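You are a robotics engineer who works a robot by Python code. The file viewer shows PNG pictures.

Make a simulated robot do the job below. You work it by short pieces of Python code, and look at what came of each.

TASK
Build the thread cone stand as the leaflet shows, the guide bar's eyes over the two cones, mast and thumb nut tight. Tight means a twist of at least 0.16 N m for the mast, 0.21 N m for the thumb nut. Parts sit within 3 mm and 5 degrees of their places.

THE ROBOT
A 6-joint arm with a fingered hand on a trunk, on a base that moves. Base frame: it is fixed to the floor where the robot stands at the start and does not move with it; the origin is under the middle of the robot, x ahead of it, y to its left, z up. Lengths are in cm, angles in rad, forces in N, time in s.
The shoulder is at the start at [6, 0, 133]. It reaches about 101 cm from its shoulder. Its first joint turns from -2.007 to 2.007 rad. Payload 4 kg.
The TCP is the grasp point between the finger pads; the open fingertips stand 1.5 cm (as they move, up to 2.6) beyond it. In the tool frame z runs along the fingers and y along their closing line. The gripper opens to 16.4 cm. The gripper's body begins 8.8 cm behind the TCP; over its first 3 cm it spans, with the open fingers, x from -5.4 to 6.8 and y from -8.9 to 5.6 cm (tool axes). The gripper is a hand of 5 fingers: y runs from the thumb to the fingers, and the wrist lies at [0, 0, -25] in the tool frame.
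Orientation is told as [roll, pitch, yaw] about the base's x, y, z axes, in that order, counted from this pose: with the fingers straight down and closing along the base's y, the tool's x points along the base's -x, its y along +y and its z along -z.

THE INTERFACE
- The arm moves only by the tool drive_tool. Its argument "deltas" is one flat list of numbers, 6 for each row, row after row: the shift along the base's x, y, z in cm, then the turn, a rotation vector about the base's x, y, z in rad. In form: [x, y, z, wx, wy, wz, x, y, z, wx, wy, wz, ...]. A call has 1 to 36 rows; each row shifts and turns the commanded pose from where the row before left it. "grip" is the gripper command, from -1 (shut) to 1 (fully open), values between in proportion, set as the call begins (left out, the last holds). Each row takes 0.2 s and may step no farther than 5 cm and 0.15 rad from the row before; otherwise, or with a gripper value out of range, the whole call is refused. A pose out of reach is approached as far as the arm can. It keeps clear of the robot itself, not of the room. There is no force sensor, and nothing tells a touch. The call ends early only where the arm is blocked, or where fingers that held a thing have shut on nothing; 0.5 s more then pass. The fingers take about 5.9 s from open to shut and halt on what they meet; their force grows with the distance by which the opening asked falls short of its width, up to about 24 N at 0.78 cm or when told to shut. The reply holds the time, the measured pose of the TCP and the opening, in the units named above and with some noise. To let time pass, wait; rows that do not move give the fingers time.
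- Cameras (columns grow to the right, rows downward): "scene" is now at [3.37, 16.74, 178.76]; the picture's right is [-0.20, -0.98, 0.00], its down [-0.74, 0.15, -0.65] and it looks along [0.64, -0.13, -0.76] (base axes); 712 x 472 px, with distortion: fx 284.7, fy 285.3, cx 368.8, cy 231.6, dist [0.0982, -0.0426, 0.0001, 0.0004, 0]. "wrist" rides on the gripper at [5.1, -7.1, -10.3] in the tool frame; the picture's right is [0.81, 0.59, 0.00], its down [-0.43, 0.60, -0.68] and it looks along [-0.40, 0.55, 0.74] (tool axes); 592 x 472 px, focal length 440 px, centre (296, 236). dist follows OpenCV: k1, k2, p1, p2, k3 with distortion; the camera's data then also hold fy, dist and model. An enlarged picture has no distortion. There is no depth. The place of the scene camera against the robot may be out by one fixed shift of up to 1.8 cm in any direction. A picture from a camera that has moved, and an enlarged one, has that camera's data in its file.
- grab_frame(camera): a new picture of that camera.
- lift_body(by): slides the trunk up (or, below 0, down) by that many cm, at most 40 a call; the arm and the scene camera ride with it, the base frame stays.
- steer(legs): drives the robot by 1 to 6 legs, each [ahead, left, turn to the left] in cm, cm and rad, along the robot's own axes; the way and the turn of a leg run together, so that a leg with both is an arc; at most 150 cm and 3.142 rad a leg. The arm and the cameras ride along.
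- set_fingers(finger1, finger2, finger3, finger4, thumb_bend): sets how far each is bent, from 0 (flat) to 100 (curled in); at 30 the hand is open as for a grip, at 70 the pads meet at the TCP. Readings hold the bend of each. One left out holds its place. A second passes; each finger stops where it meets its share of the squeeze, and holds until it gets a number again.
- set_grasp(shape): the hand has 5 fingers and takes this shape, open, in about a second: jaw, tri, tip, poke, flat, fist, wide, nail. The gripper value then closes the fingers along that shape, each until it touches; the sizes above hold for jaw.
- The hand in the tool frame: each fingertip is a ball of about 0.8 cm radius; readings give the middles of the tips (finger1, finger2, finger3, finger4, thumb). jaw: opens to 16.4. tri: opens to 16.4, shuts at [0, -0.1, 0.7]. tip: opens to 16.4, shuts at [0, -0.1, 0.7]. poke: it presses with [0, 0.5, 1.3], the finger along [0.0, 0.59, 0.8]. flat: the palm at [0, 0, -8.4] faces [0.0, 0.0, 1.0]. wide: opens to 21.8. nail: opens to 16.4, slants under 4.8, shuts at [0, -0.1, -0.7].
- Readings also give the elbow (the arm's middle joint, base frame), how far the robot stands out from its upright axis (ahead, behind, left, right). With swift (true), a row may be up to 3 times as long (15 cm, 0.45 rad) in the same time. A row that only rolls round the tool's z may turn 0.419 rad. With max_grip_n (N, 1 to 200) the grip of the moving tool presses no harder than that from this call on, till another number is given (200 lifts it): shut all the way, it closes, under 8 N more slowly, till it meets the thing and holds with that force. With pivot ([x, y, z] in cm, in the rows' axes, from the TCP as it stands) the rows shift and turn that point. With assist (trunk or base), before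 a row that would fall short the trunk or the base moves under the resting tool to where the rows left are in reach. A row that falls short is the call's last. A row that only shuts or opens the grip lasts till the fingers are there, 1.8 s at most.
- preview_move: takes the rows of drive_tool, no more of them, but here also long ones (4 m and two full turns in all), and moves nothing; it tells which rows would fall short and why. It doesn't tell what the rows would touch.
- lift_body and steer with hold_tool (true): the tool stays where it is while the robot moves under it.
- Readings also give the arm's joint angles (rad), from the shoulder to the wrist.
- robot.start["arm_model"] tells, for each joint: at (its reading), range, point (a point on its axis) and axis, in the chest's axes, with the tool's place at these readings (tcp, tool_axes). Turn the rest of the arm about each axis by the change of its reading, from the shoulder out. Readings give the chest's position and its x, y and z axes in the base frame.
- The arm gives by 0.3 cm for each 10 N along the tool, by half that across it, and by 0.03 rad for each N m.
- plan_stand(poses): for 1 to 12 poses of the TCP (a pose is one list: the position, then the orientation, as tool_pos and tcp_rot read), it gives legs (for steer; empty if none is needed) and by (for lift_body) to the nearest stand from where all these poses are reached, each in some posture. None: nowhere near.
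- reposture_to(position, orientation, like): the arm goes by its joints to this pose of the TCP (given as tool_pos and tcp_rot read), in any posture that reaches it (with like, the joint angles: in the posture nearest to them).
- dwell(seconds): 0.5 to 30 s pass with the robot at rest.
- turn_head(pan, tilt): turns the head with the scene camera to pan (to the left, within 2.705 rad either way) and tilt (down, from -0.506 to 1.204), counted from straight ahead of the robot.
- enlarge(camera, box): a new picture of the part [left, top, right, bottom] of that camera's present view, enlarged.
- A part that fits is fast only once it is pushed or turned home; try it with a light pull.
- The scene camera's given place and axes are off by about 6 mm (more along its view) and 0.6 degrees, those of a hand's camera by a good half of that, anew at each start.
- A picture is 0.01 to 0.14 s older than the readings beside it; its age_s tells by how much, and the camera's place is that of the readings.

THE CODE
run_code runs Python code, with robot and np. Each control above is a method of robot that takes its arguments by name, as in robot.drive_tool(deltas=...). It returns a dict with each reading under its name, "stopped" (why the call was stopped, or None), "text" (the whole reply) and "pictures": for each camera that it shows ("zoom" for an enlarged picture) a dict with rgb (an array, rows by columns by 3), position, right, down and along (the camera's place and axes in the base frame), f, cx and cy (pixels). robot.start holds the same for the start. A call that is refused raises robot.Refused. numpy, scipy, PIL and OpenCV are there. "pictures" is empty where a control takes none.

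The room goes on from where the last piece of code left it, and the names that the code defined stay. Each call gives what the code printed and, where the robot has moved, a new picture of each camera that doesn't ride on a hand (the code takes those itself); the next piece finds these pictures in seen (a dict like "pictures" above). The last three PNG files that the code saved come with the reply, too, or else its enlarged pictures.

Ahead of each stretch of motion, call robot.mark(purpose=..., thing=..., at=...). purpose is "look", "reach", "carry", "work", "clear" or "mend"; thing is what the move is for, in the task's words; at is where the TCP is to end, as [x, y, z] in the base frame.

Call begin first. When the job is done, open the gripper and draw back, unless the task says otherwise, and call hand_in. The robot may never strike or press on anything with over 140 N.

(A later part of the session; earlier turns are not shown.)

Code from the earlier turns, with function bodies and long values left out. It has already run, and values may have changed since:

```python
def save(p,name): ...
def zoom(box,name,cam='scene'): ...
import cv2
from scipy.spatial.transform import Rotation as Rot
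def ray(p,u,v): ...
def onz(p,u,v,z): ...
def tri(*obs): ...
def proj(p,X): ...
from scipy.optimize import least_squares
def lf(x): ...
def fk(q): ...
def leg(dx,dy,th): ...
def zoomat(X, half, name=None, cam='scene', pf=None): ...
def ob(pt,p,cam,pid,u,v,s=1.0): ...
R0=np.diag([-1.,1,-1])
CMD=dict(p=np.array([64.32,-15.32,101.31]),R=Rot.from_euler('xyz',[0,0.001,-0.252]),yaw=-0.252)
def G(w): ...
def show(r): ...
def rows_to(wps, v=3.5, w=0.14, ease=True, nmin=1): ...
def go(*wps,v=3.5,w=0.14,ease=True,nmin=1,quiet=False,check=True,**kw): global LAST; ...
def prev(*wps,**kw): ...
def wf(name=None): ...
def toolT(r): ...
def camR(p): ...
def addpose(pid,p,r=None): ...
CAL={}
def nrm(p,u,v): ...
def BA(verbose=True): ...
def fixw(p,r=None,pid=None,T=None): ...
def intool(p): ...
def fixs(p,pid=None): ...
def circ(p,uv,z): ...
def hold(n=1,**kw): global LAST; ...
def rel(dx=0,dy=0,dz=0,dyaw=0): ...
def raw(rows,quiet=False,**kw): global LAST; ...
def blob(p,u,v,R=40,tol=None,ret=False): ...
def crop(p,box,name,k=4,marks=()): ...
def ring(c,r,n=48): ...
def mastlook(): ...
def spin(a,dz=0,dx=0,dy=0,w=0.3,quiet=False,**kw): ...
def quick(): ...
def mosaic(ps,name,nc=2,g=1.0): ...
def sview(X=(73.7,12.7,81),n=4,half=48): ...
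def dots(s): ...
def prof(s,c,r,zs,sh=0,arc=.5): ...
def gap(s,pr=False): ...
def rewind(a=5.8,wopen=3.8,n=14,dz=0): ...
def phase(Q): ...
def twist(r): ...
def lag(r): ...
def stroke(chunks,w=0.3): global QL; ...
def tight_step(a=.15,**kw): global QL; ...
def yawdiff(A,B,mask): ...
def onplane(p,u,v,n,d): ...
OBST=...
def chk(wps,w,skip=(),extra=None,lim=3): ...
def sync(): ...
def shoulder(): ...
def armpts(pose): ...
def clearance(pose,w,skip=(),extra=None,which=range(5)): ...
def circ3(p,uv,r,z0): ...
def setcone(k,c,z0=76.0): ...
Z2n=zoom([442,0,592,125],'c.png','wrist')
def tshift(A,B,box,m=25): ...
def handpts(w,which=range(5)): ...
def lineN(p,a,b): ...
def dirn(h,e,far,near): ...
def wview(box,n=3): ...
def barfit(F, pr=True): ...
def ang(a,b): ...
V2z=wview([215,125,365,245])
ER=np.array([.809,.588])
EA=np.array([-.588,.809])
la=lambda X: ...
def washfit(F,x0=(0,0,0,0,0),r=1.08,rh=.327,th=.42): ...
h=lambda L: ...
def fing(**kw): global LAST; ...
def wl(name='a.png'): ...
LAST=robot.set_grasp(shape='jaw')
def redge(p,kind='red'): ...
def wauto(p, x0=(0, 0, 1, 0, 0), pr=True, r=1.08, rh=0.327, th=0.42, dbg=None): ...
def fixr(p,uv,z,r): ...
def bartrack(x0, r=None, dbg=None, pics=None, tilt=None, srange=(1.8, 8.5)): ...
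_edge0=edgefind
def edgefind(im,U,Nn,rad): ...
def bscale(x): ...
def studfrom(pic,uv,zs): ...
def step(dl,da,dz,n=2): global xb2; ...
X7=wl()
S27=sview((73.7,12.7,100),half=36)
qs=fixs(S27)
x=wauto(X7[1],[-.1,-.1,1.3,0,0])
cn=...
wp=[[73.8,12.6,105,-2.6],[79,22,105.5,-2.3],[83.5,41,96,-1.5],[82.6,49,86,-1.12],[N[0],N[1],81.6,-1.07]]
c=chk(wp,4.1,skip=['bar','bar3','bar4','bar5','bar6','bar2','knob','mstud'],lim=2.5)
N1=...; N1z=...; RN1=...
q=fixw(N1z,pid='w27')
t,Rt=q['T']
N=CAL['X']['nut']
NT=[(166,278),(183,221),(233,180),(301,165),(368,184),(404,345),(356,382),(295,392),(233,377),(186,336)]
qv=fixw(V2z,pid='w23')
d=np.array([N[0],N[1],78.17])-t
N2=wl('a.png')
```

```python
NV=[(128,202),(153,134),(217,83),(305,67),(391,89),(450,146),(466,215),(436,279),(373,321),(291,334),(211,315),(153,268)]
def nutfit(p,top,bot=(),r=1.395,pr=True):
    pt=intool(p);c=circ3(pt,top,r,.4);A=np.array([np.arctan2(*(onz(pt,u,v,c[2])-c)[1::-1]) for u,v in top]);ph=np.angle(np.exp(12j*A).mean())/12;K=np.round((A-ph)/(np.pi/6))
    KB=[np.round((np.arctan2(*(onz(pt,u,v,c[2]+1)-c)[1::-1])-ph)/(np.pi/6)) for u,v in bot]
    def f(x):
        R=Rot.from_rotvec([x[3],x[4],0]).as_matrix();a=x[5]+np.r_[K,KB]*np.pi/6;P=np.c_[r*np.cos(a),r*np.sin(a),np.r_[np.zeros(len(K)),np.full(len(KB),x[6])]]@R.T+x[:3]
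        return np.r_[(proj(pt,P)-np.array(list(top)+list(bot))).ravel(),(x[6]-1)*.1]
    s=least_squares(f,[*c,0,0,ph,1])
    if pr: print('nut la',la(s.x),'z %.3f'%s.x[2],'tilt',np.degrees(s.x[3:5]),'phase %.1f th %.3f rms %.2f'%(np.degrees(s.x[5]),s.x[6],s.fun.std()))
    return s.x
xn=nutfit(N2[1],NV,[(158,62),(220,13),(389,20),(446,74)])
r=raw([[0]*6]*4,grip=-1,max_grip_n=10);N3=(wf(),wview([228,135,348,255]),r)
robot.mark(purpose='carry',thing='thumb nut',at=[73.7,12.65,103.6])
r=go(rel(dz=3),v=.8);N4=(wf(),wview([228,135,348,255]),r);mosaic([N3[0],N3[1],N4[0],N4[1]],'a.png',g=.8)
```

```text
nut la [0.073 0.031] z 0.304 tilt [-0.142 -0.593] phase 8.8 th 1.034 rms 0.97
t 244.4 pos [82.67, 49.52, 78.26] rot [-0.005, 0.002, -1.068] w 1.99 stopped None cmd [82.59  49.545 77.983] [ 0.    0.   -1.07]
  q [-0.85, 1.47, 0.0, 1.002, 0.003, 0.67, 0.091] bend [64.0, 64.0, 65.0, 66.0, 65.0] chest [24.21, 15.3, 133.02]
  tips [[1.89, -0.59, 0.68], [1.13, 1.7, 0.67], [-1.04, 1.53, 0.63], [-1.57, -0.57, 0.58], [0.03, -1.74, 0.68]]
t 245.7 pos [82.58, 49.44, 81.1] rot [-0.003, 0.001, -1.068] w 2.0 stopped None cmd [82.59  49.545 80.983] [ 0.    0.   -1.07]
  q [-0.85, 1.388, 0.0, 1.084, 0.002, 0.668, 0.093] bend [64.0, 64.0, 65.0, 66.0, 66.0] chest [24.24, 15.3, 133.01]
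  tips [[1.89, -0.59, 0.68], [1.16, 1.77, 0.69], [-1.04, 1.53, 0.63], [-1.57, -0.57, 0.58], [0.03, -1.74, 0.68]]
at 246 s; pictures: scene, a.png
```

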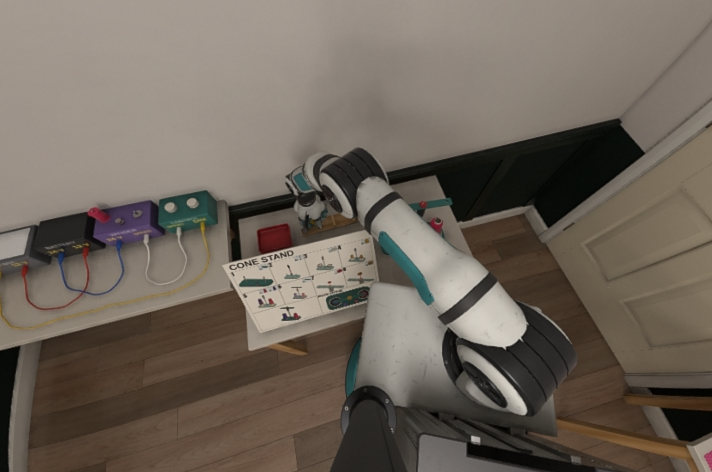

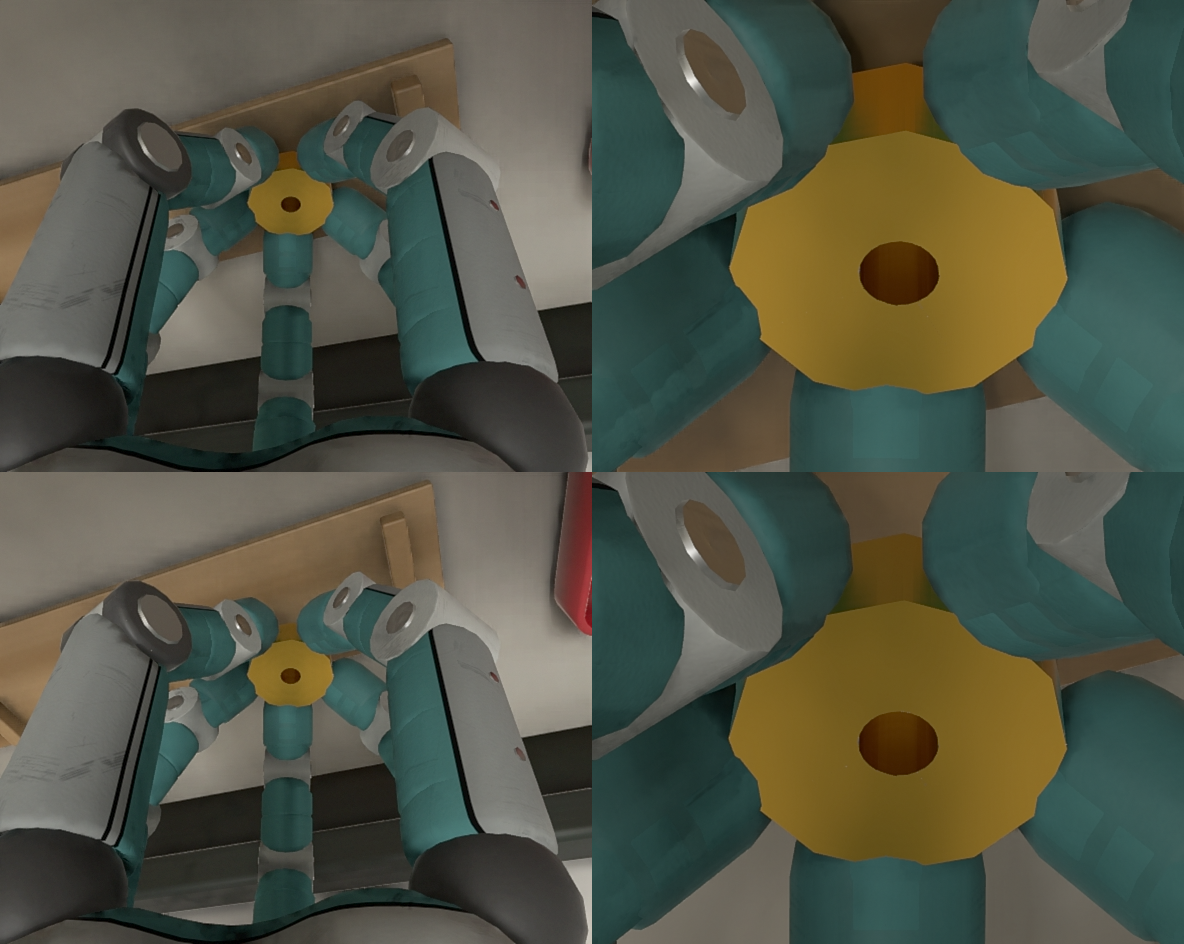

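```python
OBST.pop('nut')
wp=[[83,46,90,-.9],[82,32,103.5,.1],[77,18,106.8,.9],[73.7,12.65,106.2,1.3]]
c=chk(wp,2.2,lim=2.5);prev(*wp)
if c>.7:
    r=go(*wp,v=3.2);N5=(wf(),wview([228,135,348,255]),r);N5z=wview([238,90,338,170]);N5w=wview([150,0,450,240]);mosaic([N5[0],N5[1],N5z,N5w],'a.png',g=.7)
```

```text
{}
20 rows every row is in reach
fingertips at the last pose, as now bent (base frame): [[73.8, 10.7, 105.6], [71.8, 12.0, 105.6], [72.6, 14.0, 105.7], [74.8, 14.1, 105.7], [75.5, 12.2, 105.6]]
t 250.4 pos [73.75, 12.83, 106.46] rot [0.0, 0.002, 1.298] w 2.0 stopped None cmd [ 73.7   12.65 106.2 ] [0.  0.  1.3]
  q [-0.232, 0.436, 0.0, 2.128, -0.002, 0.576, -2.89] bend [64.0, 64.0, 65.0, 66.0, 66.0] chest [24.32, 15.08, 132.95]
  tips [[1.89, -0.59, 0.68], [1.12, 1.6, 0.63], [-1.04, 1.53, 0.63], [-1.57, -0.57, 0.58], [0.03, -1.74, 0.68]]
at 250 s; pictures: scene, a.png
```

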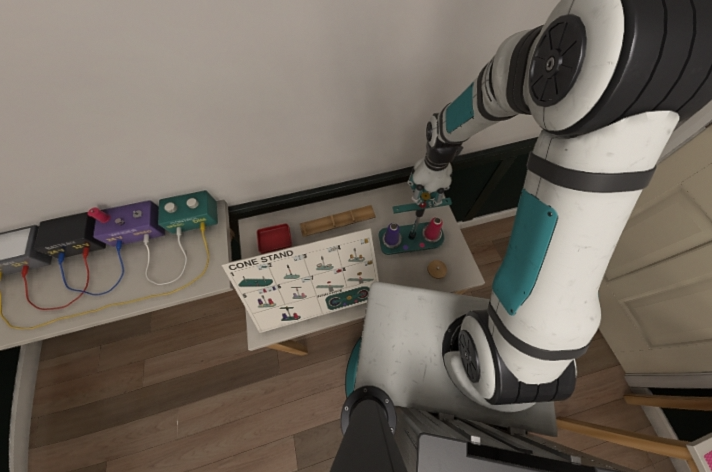

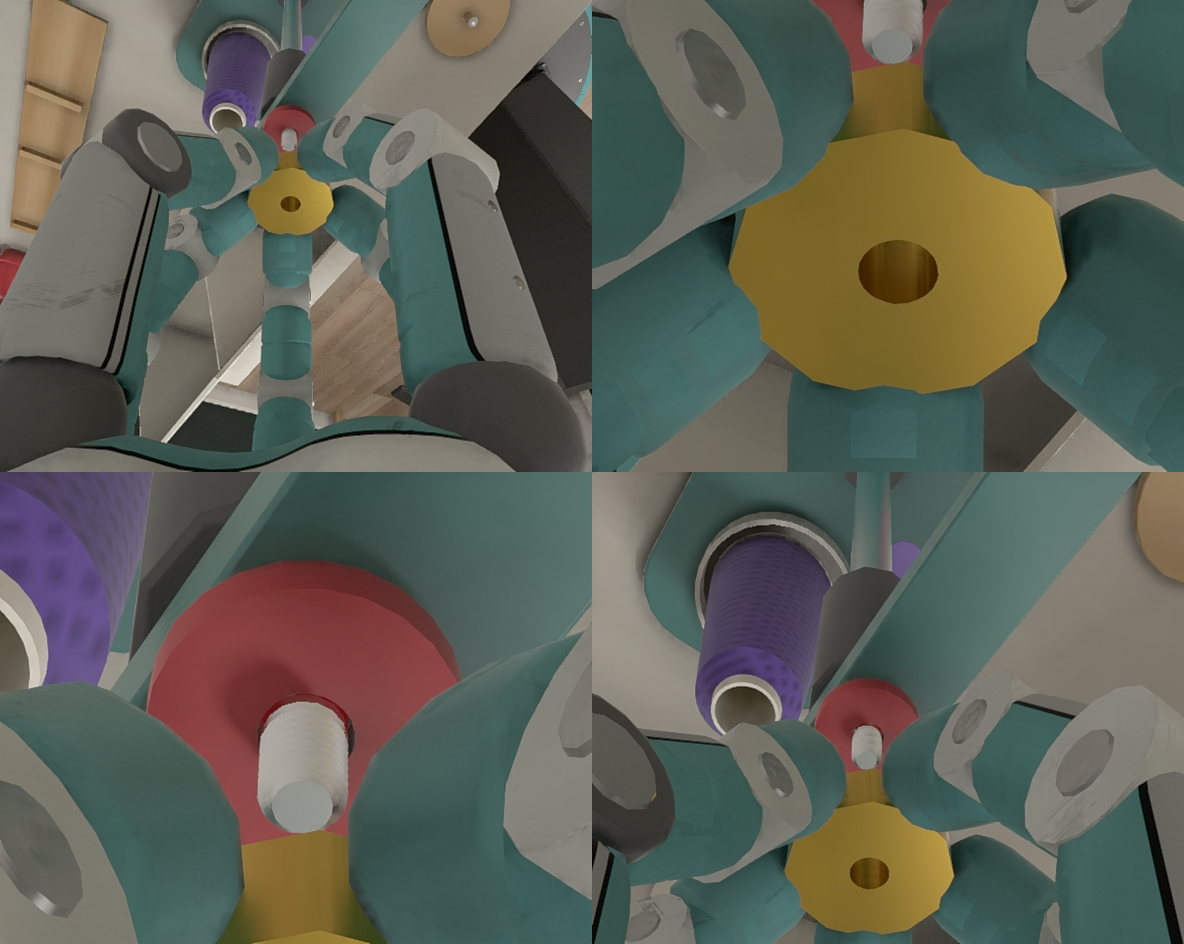

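```python
t,Rt=fixw(N5[0],N5[2])['T'];nh=onz(intool(N5[1]),306,271,.33);zs=t[2]-102.43;s_=onz(intool(N5z),302,333,zs);print(t,'nut',la(nh),'stud',la(s_),zs,'by map',la(Rt.T@(CAL['X']['m2']-t)))
w0=circ3(intool(N5z),[(147,235),(170,175),(225,132),(300,116),(380,130),(440,178)],1.08,4.8);print('washer',la(w0),w0[2])
S28=sview((73.7,12.7,103),half=30);crop(S28,(0,0,712,472),'b.png',2)
d=Rt@(s_-nh-[0,0,1.03+.25]);print(d)
r=go(rel(d[0],d[1],-.9),rel(*d),v=.6);N6=(wf(),wview([228,105,348,225]),r);mosaic([N6[0],N6[1]],'a.png',g=.7)
```

```text
[ 73.775  12.729 106.394] nut [0.139 0.085] stud [0.04  0.119] 3.964208135809315 by map [ 0.12  -0.001]
washer [ 0.063 -0.122] 4.422539238856258
[ 0.056  0.084 -2.354]
t 251.9 pos [73.85, 12.73, 103.98] rot [-0.001, 0.005, 1.297] w 2.0 stopped None cmd [ 73.756  12.734 103.846] [0.  0.  1.3]
  q [-0.236, 0.494, 0.0, 2.122, -0.003, 0.524, -2.883] bend [64.0, 64.0, 65.0, 66.0, 66.0] chest [24.34, 15.08, 132.95]
  tips [[1.89, -0.59, 0.68], [1.12, 1.6, 0.63], [-1.04, 1.53, 0.63], [-1.57, -0.57, 0.58], [0.03, -1.74, 0.68]]
at 252 s; pictures: scene, b.png, a.png
```

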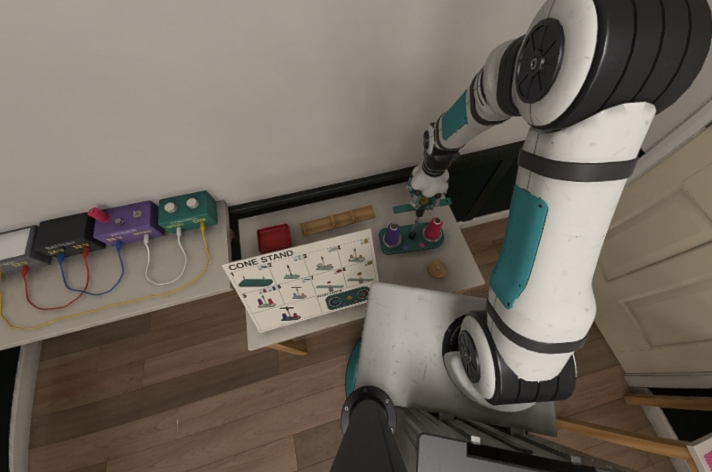

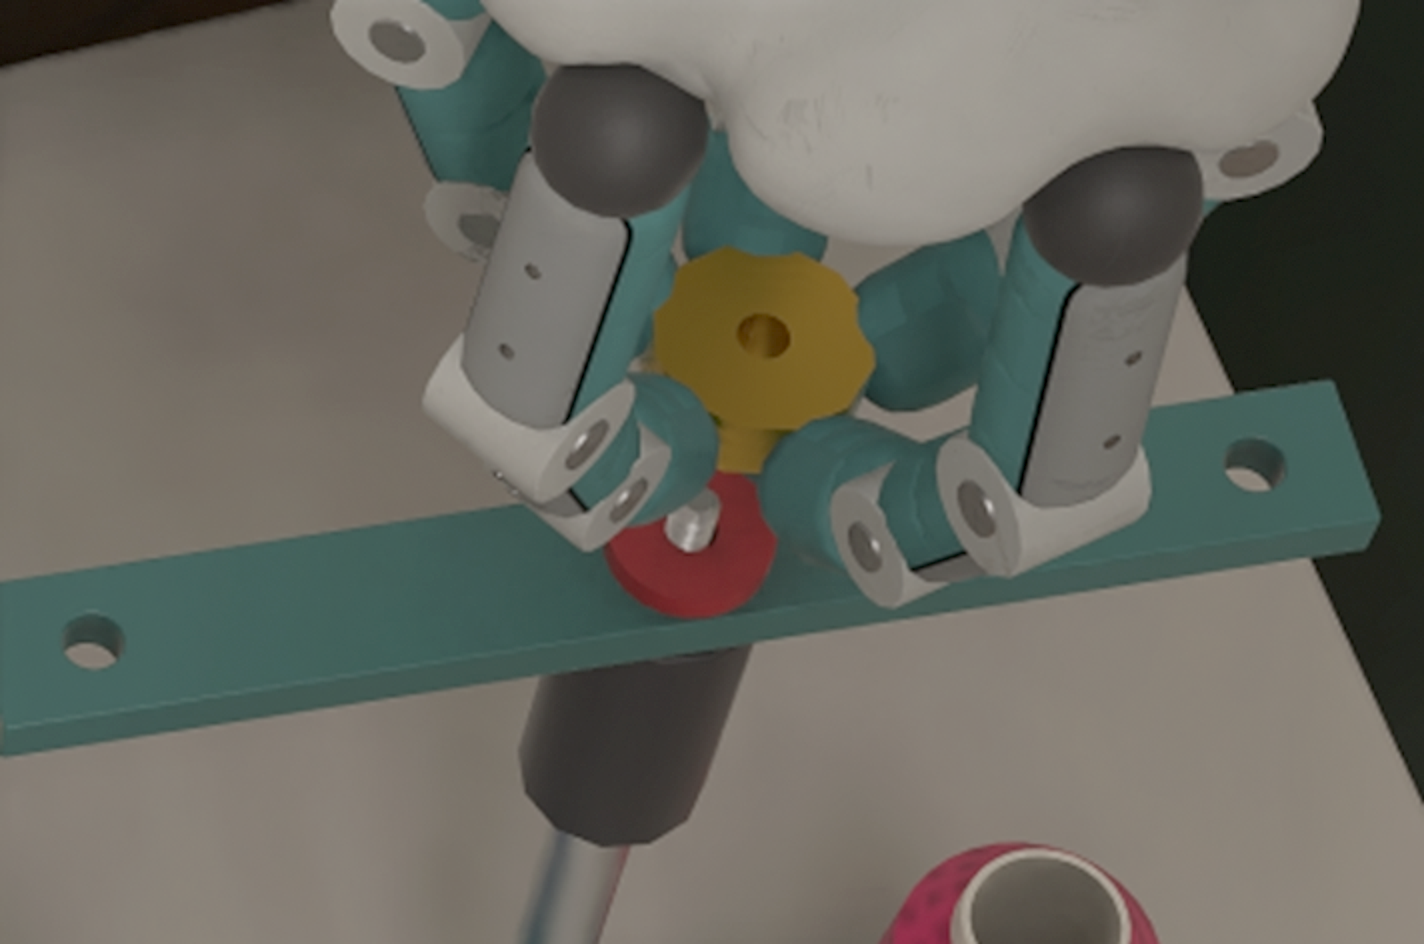

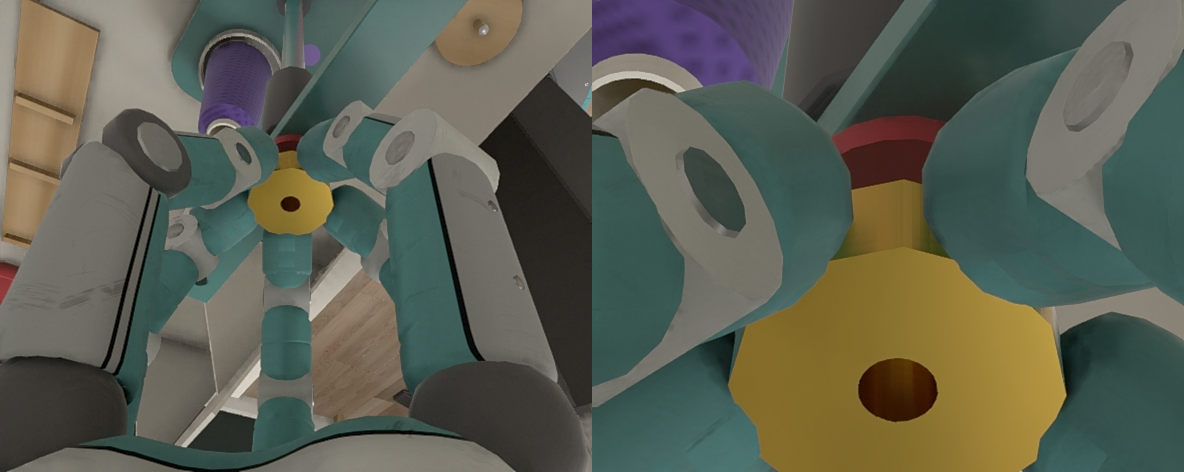

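```python
qs=fixs(S28)
for dz in(3.4,3.55,3.7,3.85):
    a=onz(qs,763.5/2,335/2,102.45+dz);b=onz(qs,698.5/2,500/2,102.45);sw=onz(intool(N5z),302,333,.33+dz);print(dz,'scene',(b-a)[:2],'wrist',(Rt@(sw-nh))[:2])
S29=sview((73.7,12.7,103),half=30);crop(S29,(0,0,712,472),'b.png',2);t6,Rt6=fixw(N6[0],N6[2])['T'];print(t6)
```

```text
3.4 scene [-0.271  0.272] wrist [ 0.139 -0.03 ]
3.55 scene [-0.177  0.227] wrist [0.085 0.042]
3.7 scene [-0.084  0.182] wrist [0.031 0.114]
3.85 scene [0.01  0.136] wrist [-0.023  0.186]
[ 73.781  12.731 103.984]
at 252 s; pictures: b.png
```

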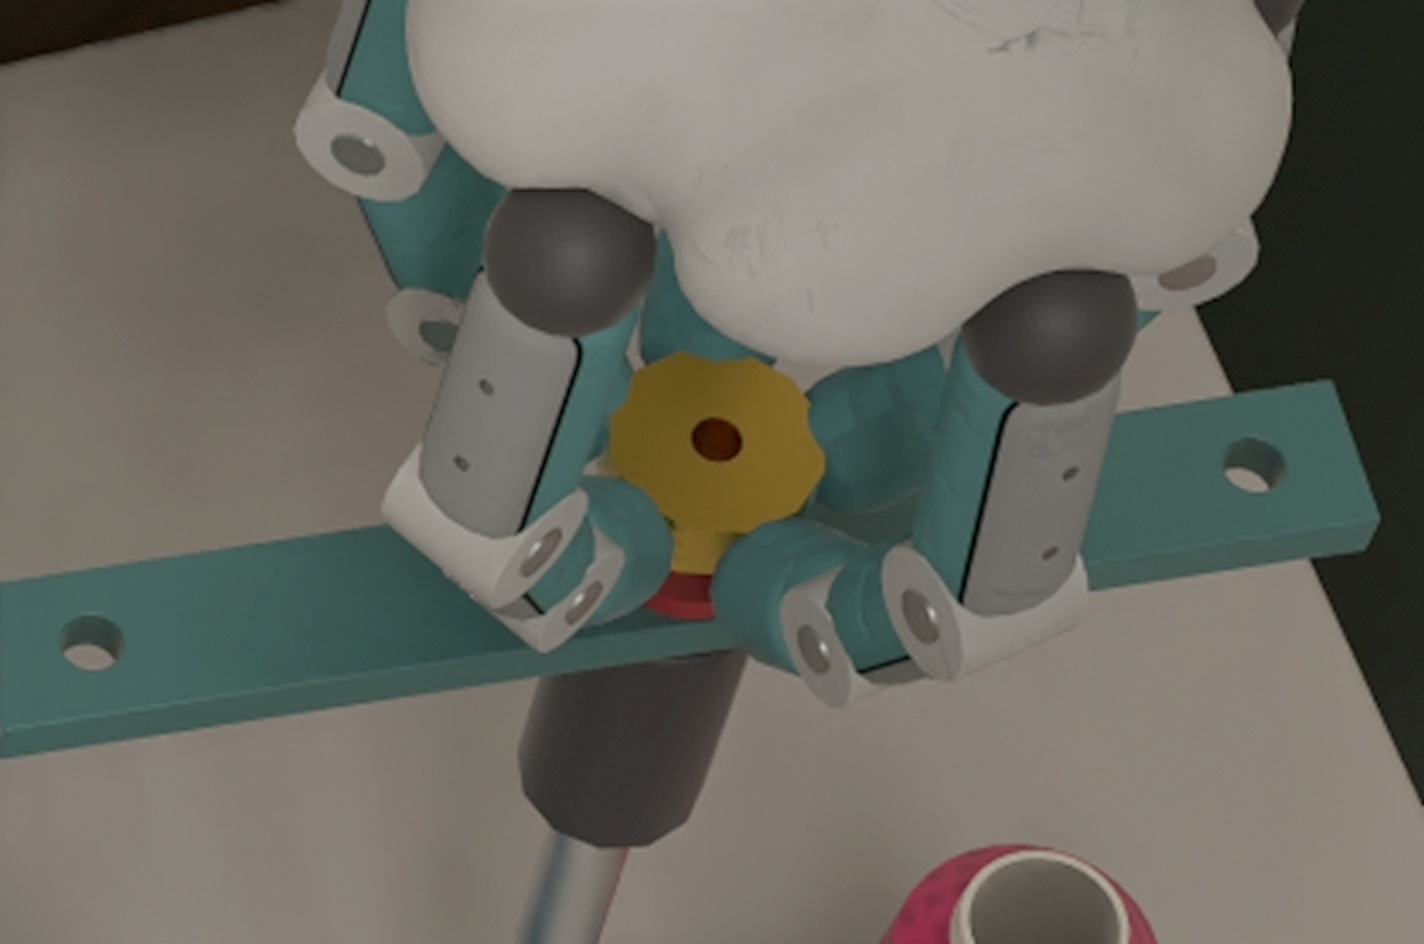

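```python
def arcfit(pic,top,bot,z):
    P=np.array([onz(intool(pic),u,v,z)[:2] for u,v in top]+[onz(intool(pic),u,v,z+.42)[:2] for u,v in bot]);return least_squares(lambda c:np.linalg.norm(P-c,axis=1)-1.09,P.mean(0)+EA).x
s5=onz(intool(N5z),302,333,4.13);w5=arcfit(N5z,[(170,175),(225,132),(300,116),(380,130),(440,178)],[(230,103),(300,88),(350,93),(400,116)],4.13+.83);so=s5[:2]-w5;print(la(so))
qs=fixs(S29);res=[]
for dz in np.arange(1.1,1.7,.05):
    a=onz(qs,716.5/2,439.5/2,102.45+dz);b=onz(qs,698/2,500.5/2,102.45);sw=arcfit(N6[1],[(245,158),(265,145),(300,138.5),(338,143)],[(243,135),(270,120),(305,115),(350,121)],.33+dz+.83)+so
    A_=(b-a)[:2];B_=(Rt6@[*(sw-nh[:2]),dz])[:2];res.append((np.linalg.norm(A_-B_),dz,A_,B_))
e,dz,A_,B_=min(res,key=lambda x:x[0]);print(e,dz,A_,B_)
d=(A_+B_)/2;gapz=dz-1.03
if e<.1 and np.linalg.norm(d)<.3:
    r=raw([[d[0],d[1],-.05,0,0,0],[0,0,-(gapz+.05)/2,0,0,0],[0,0,-(gapz+.05)/2,0,0,0]])
    N7=(wf(),wview([228,120,348,240]),r);mosaic([N7[0],N7[1]],'a.png',g=.7);S30=sview((73.7,12.7,103),half=30);crop(S30,(200,120,520,360),'b.png',3)
```

```text
[-0.01  0.06]
0.027016087409582872 1.3500000000000003 [-0.068  0.013] [-0.055  0.037]
t 253.0 pos [73.87, 12.85, 103.64] rot [-0.002, 0.005, 1.297] w 2.01 stopped None cmd [ 73.694  12.759 103.426] [0.  0.  1.3]
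  q [-0.236, 0.503, 0.0, 2.122, -0.003, 0.513, -2.883] bend [64.0, 64.0, 65.0, 66.0, 65.0] chest [24.31, 15.09, 132.95]
  tips [[1.89, -0.59, 0.68], [1.12, 1.6, 0.63], [-1.04, 1.53, 0.63], [-1.57, -0.57, 0.58], [0.03, -1.74, 0.68]]
at 253 s; pictures: scene, a.png, b.png
```

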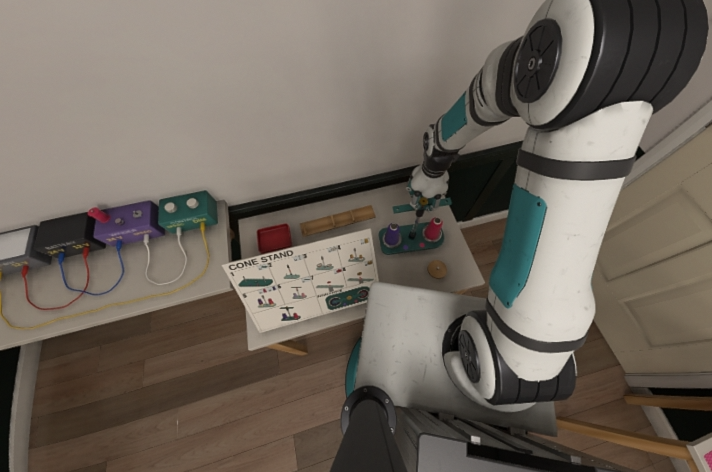

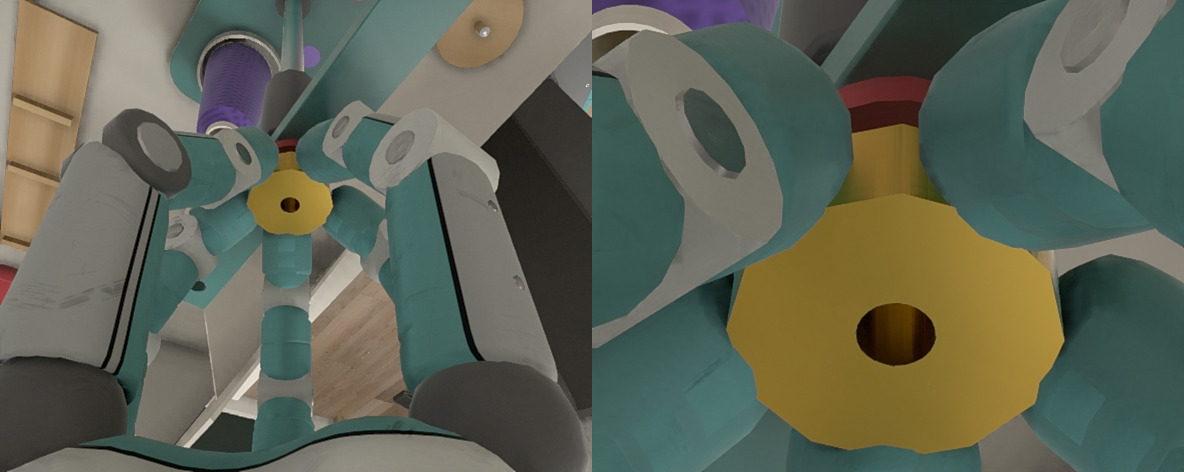

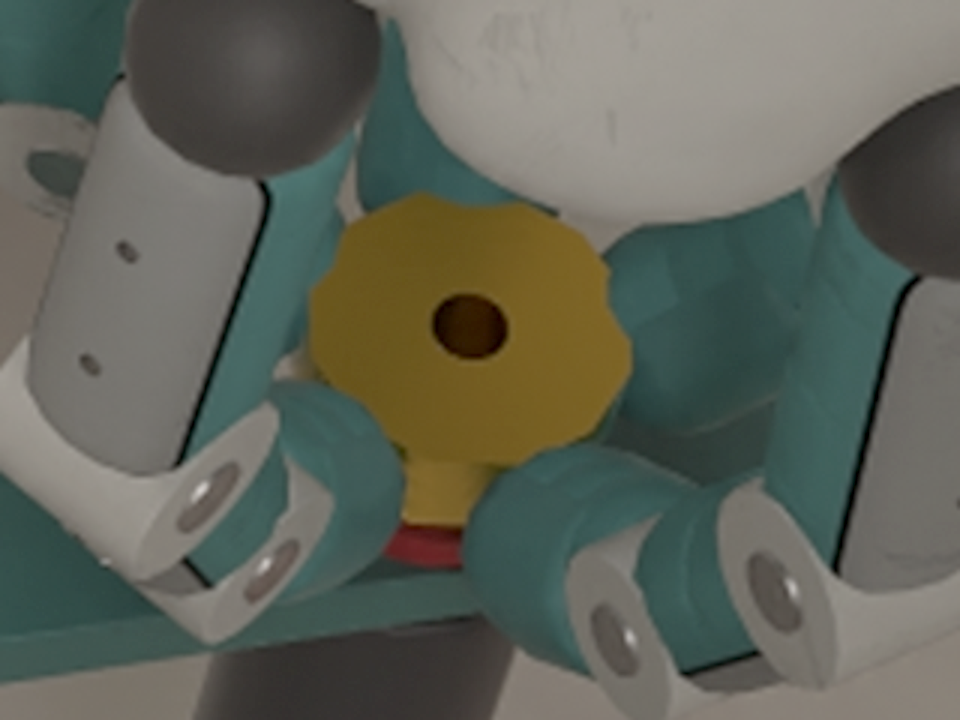

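```python
def nutoff(Np,hole,wt,wb,S,sh,zn=.3):
    t,Rt=fixw(Np[0],Np[2])['T'];nh=onz(intool(Np[1]),*hole,zn);qs=fixs(S);res=[]
    e0=np.array(blob(S29,1254/2,455/2,24));e1=np.array(blob(S,1254/2,455/2,24))
    for dz in np.arange(.1,1.7,.02):
        a=onz(qs,*sh,102.45+dz);b=onz(qs,*(np.array([698/2,500.5/2])+e1-e0),102.45);sw=arcfit(Np[1],wt,wb,zn+dz+.83)+so
        A_=(b-a)[:2];B_=(Rt@[*(sw-nh[:2]),dz])[:2];res.append((np.linalg.norm(A_-B_),dz,A_,B_))
    print(e1-e0,min(res,key=lambda x:x[0]),'nut la',la(nh))
nutoff(N7,(304,334.5),[(260,108),(285,101.5),(305,100),(328,102)],[(249,90),(275,79),(305,75.5),(338,79)],S30,(200+470.5/3-.33,120+326/3-.33))
```

```text
[ 1.376 -0.214] (np.float64(0.02023367078550115), np.float64(1.0000000000000002), array([-0.029, -0.012]), array([-0.02 ,  0.006])) nut la [0.123 0.109]
at 253 s; pictures: none, as the robot has not moved
```

```python
robot.mark(purpose='work',thing='thumb nut',at=[73.7,12.7,102.8])
def spinp(a,piv,dz=0,w=.145,quiet=False,**kw):
    n=int(np.ceil(abs(a)/w));rows=[];y=CMD['yaw'];pv=np.r_[piv[0]*ER+piv[1]*EA,0]
    for i in range(n):
        d=(Rot.from_euler('z',y+a*i/n).as_matrix()-Rot.from_euler('z',y+a*(i+1)/n).as_matrix())@R0@pv;rows.append([d[0],d[1],dz/n,0,0,a/n])
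    return raw(rows,quiet=quiet,**kw)
def nl(k=''):
    Np=(wf(),wview([228,120,348,240]),LAST);S=sview((73.7,12.7,103),half=30);mosaic([Np[0],Np[1]],'a%s.png'%k,g=.7);crop(S,(0,120,712,400),'b%s.png'%k,2);return Np,S
r=raw([[-.02,0,-.1,0,0,0]]);N8,S31=nl('0')
r=spinp(-1.257,(.12,.07),dz=-.03);N9,S32=nl()
```

```text
t 253.7 pos [73.86, 12.85, 103.63] rot [-0.001, 0.002, 1.296] w 1.95 stopped None cmd [ 73.674  12.759 103.326] [0.  0.  1.3]
  q [-0.236, 0.503, 0.0, 2.124, -0.005, 0.511, -2.882] bend [64.0, 64.0, 65.0, 66.0, 66.0] chest [24.31, 15.09, 132.95]
  tips [[1.89, -0.59, 0.57], [1.22, 1.71, 0.66], [-1.04, 1.53, 0.63], [-1.57, -0.57, 0.58], [0.03, -1.74, 0.68]]
t 256.0 pos [73.82, 12.64, 103.64] rot [-0.007, -0.005, 0.044] w 2.02 stopped None cmd [ 73.598  12.615 103.296] [0.    0.    0.043]
  q [-0.236, 0.501, 0.0, 2.128, -0.01, 0.506, -1.623] bend [65.0, 64.0, 65.0, 65.0, 65.0] chest [24.35, 15.03, 132.95]
  tips [[2.01, -0.52, 0.58], [1.18, 1.61, 0.63], [-1.09, 1.53, 0.53], [-1.68, -0.61, 0.58], [0.03, -1.74, 0.68]]
at 256 s; pictures: scene, b0.png, a.png, b.png
```

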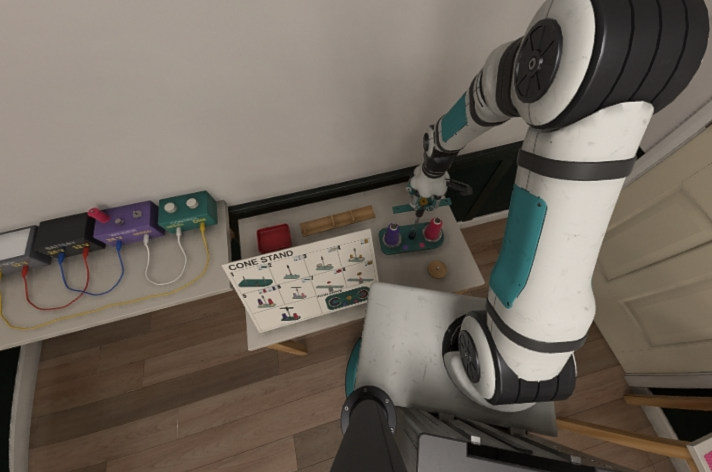

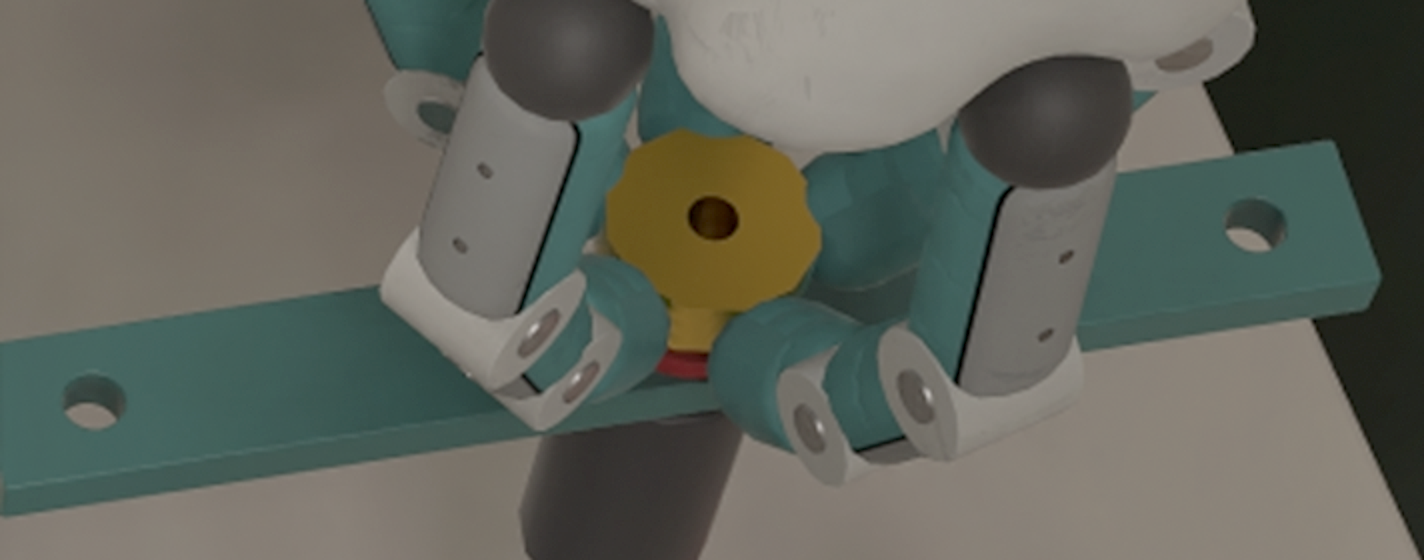

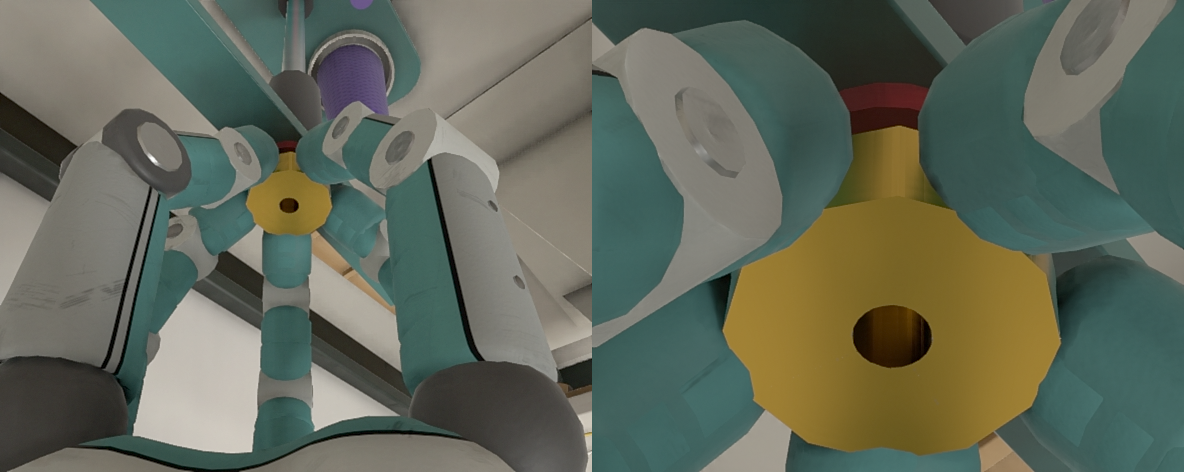

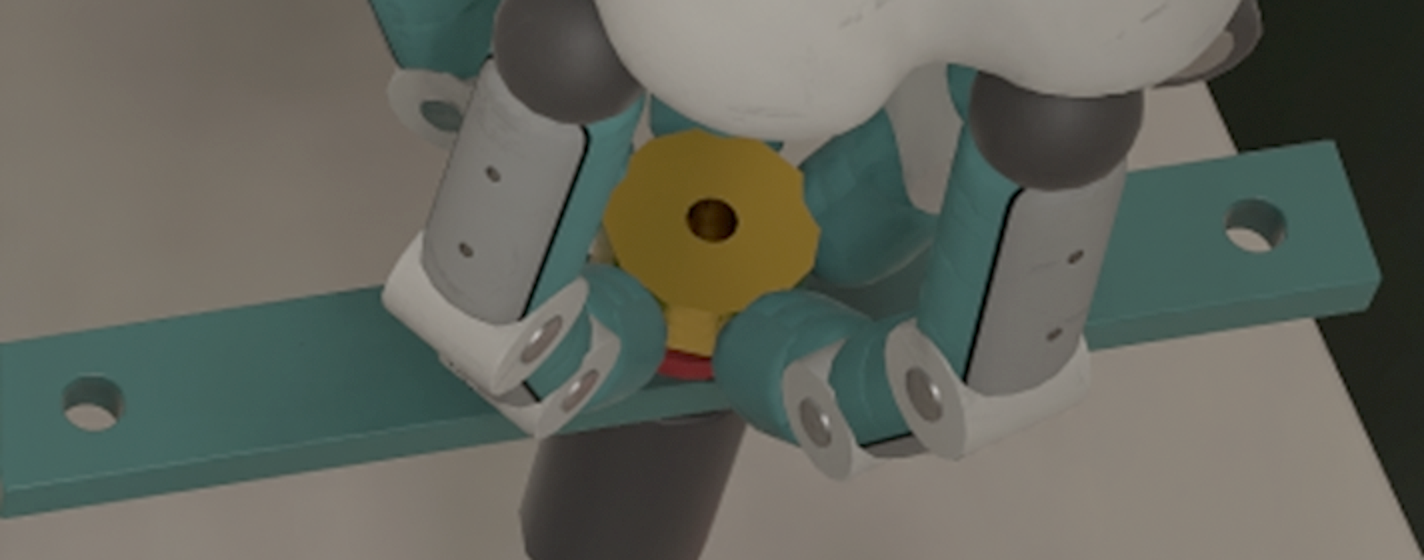

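```python
def circfit(S,c,r,rads=(6,3,2),q=None):
    q=q or fixs(S);im=cv2.GaussianBlur(np.array(S['rgb'],float),(0,0),.8);c=np.array(c,float)
    for rad in rads:
        U=proj(q,ring(c,r,40));Nn=U-U.mean(0);Nn/=np.linalg.norm(Nn,axis=1)[:,None];E,_=_edge0(im,U,Nn,rad)
        s=least_squares(lambda x:((proj(q,ring([*x,c[2]],r,40))-E)*Nn).sum(1),c[:2],loss='cauchy',f_scale=1 if rad<5 else 3);c[:2]=s.x
    return c,np.median(np.abs(s.fun))
EYE=[None,None]
def nutmeas(S,pr=True):
    q=fixs(S)
    if EYE[0] is None: EYE[:]=[onz(q,47,321,101.2),onz(q,628,232,101.2)]
    a,ea=circfit(S,EYE[0],.41);b,eb=circfit(S,EYE[1],.41);h,eh=circfit(S,onz(q,355,232,103.3),.33,(8,5,3,2));h[2]=103.3
    m=(a+b)/2;o=q['position'];d=h-o;s=((m-o)[:2]@d[:2])/(d[:2]@d[:2]);P=o+d*s
    if pr: print('bar %.2f (res %.2f %.2f) nut top over bar %.3f side %.3f (res %.2f)'%(ang(a,b),ea,eb,P[2]-101.2,np.cross(d[:2]/np.linalg.norm(d[:2]),(P-m)[:2]),eh))
    return ang(a,b),P[2]-101.2,max(ea,eb),eh
import warnings;warnings.filterwarnings('ignore')
for S in(S30,S31,S32): nutmeas(S)
r=spinp(-2.514,(.1,.07),dz=-.02);N10,S33=nl('0');nutmeas(S33)
r=spinp(-1.257,(.1,.07),dz=-.01);N11,S34=nl();nutmeas(S34)
```

```text
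bar 94.22 (res 0.18 0.20) nut top over bar 2.317 side -0.042 (res 0.08)
bar 94.23 (res 0.21 0.20) nut top over bar 2.316 side -0.042 (res 0.13)
bar 94.25 (res 0.20 0.22) nut top over bar 2.291 side -0.042 (res 0.11)
t 260.2 pos [73.48, 12.68, 103.46] rot [0.001, 0.001, -2.469] w 2.06 stopped None cmd [ 73.45   12.794 103.276] [ 0.     0.    -2.471]
  q [-0.234, 0.501, 0.0, 2.131, -0.002, 0.508, 0.881] bend [65.0, 64.0, 65.0, 66.0, 65.0] chest [24.16, 14.98, 133.04]
  tips [[2.01, -0.52, 0.58], [1.16, 1.65, 0.7], [-1.01, 1.49, 0.66], [-1.67, -0.49, 0.56], [0.03, -1.74, 0.68]]
bar 94.28 (res 0.23 0.23) nut top over bar 2.256 side -0.044 (res 0.10)
t 262.5 pos [73.6, 12.86, 103.53] rot [0.006, -0.001, 2.555] w 2.04 stopped None cmd [ 73.584  12.847 103.266] [0.    0.    2.555]
  q [-0.237, 0.504, 0.0, 2.124, -0.007, 0.515, 2.147] bend [64.0, 64.0, 65.0, 66.0, 65.0] chest [24.14, 15.01, 133.04]
  tips [[1.9, -0.44, 0.63], [1.16, 1.65, 0.7], [-1.01, 1.49, 0.66], [-1.64, -0.44, 0.64], [0.03, -1.74, 0.68]]
bar 94.27 (res 0.21 0.20) nut top over bar 2.234 side -0.043 (res 0.11)
at 262 s; pictures: scene, b0.png, a.png, b.png
```

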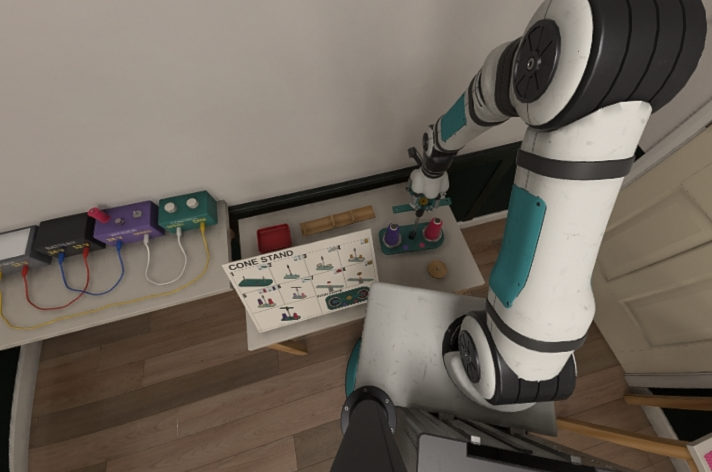

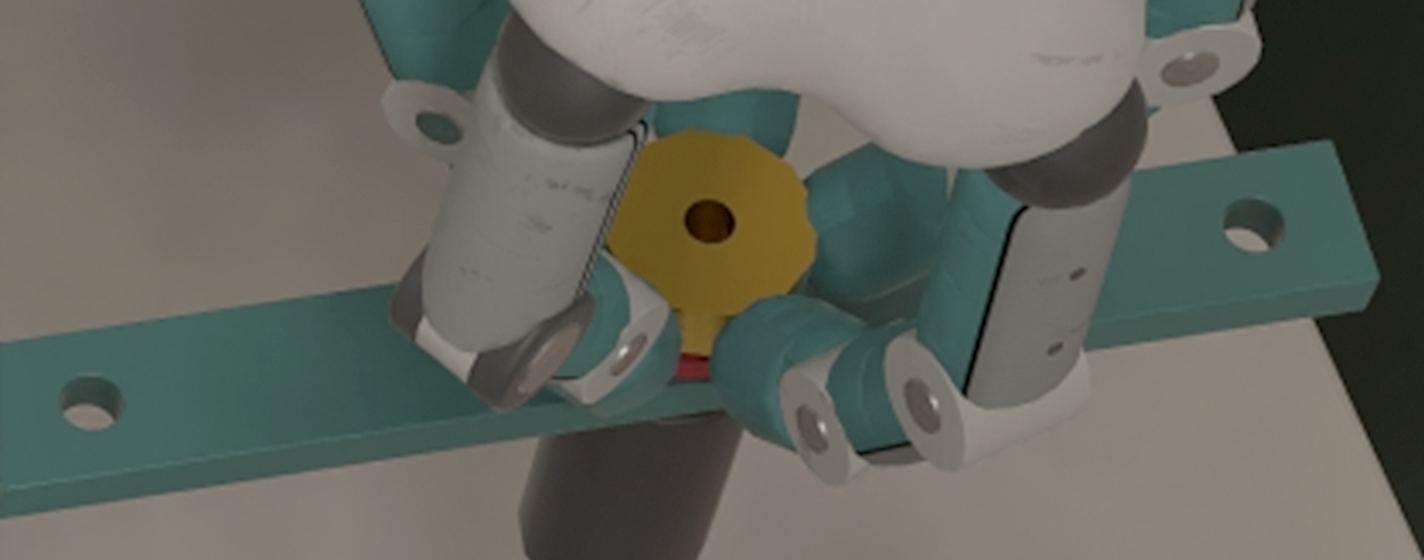

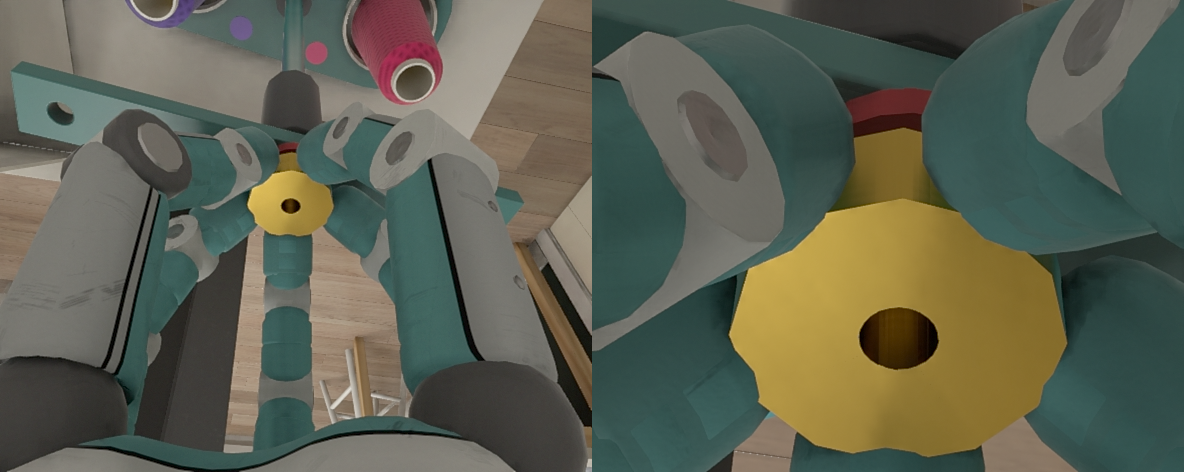

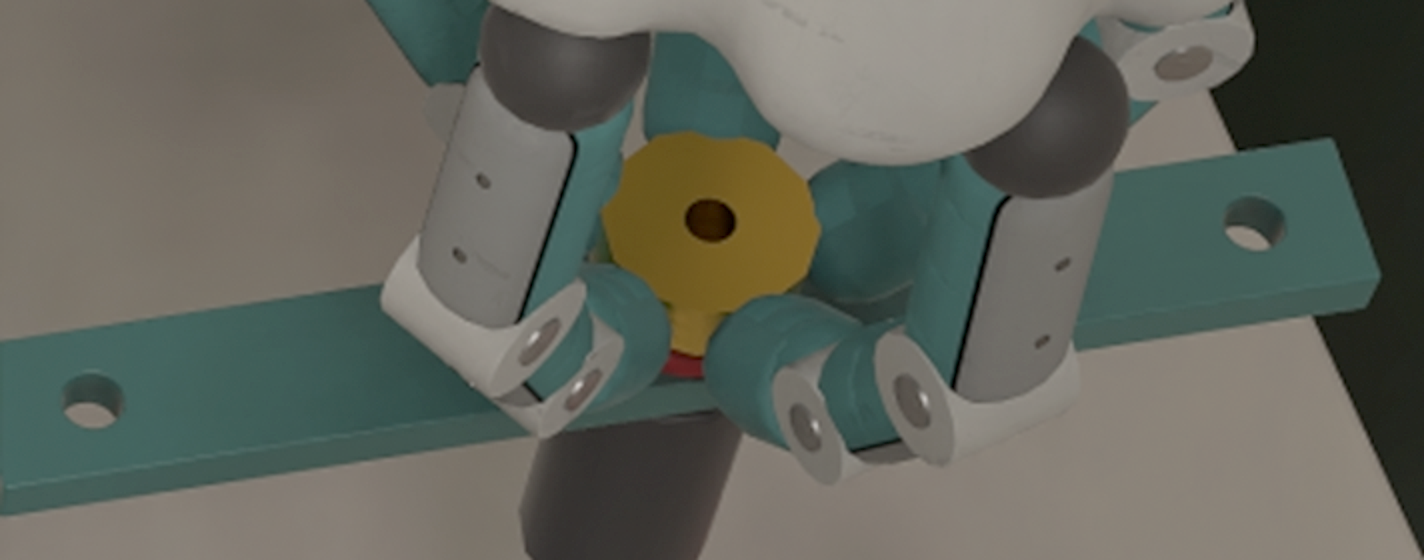

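```python
r=spinp(-.75,(.1,.07),dz=0,quiet=True)
pv=CMD['R'].as_matrix()@R0@np.r_[.1*ER+.05*EA,0];print(pv)
r=raw([[0,0,.06,0,0,0],[pv[0],pv[1],0,0,0,0]],grip=G(3.9));K1=(wf(),wview([228,120,348,240],1),r)
spin(2.9,w=.415,quiet=True);K2=(wf(),wview([228,120,348,240],1),LAST)
spin(2.9,w=.415);K3=(wf(),wview([228,120,348,240],1),LAST);S=sview((73.7,12.7,103),half=30);nutmeas(S)
mosaic([K1[1],K2[1],K3[1],K3[0]],'a.png',g=.7)
```

```text
[-0.085 -0.073  0.   ]
t 265.9 pos [73.63, 12.81, 103.6] rot [0.004, -0.003, 1.81] w 3.94 stopped None cmd [ 73.572  12.721 103.326] [0.    0.    1.805]
  q [-0.236, 0.504, 0.0, 2.124, 0.002, 0.515, 2.882] bend [60.0, 60.0, 61.0, 60.0, 61.0] chest [24.27, 15.12, 132.93]
  tips [[2.6, -0.75, 0.6], [1.68, 2.19, 0.75], [-1.62, 2.22, 0.62], [-2.61, -0.81, 0.59], [-0.02, -2.75, 0.71]]
t 269.8 pos [73.58, 12.84, 103.62] rot [0.005, 0.007, 1.326] w 3.94 stopped None cmd [ 73.572  12.721 103.326] [0.    0.    1.322]
  q [-0.237, 0.503, 0.0, 2.124, -0.009, 0.518, -2.906] bend [60.0, 60.0, 61.0, 60.0, 61.0] chest [24.27, 15.12, 132.93]
  tips [[2.6, -0.75, 0.6], [1.68, 2.19, 0.75], [-1.62, 2.22, 0.62], [-2.61, -0.81, 0.59], [-0.02, -2.75, 0.71]]
bar 94.28 (res 0.22 0.18) nut top over bar 2.227 side -0.046 (res 0.12)
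at 270 s; pictures: scene, a.png
```

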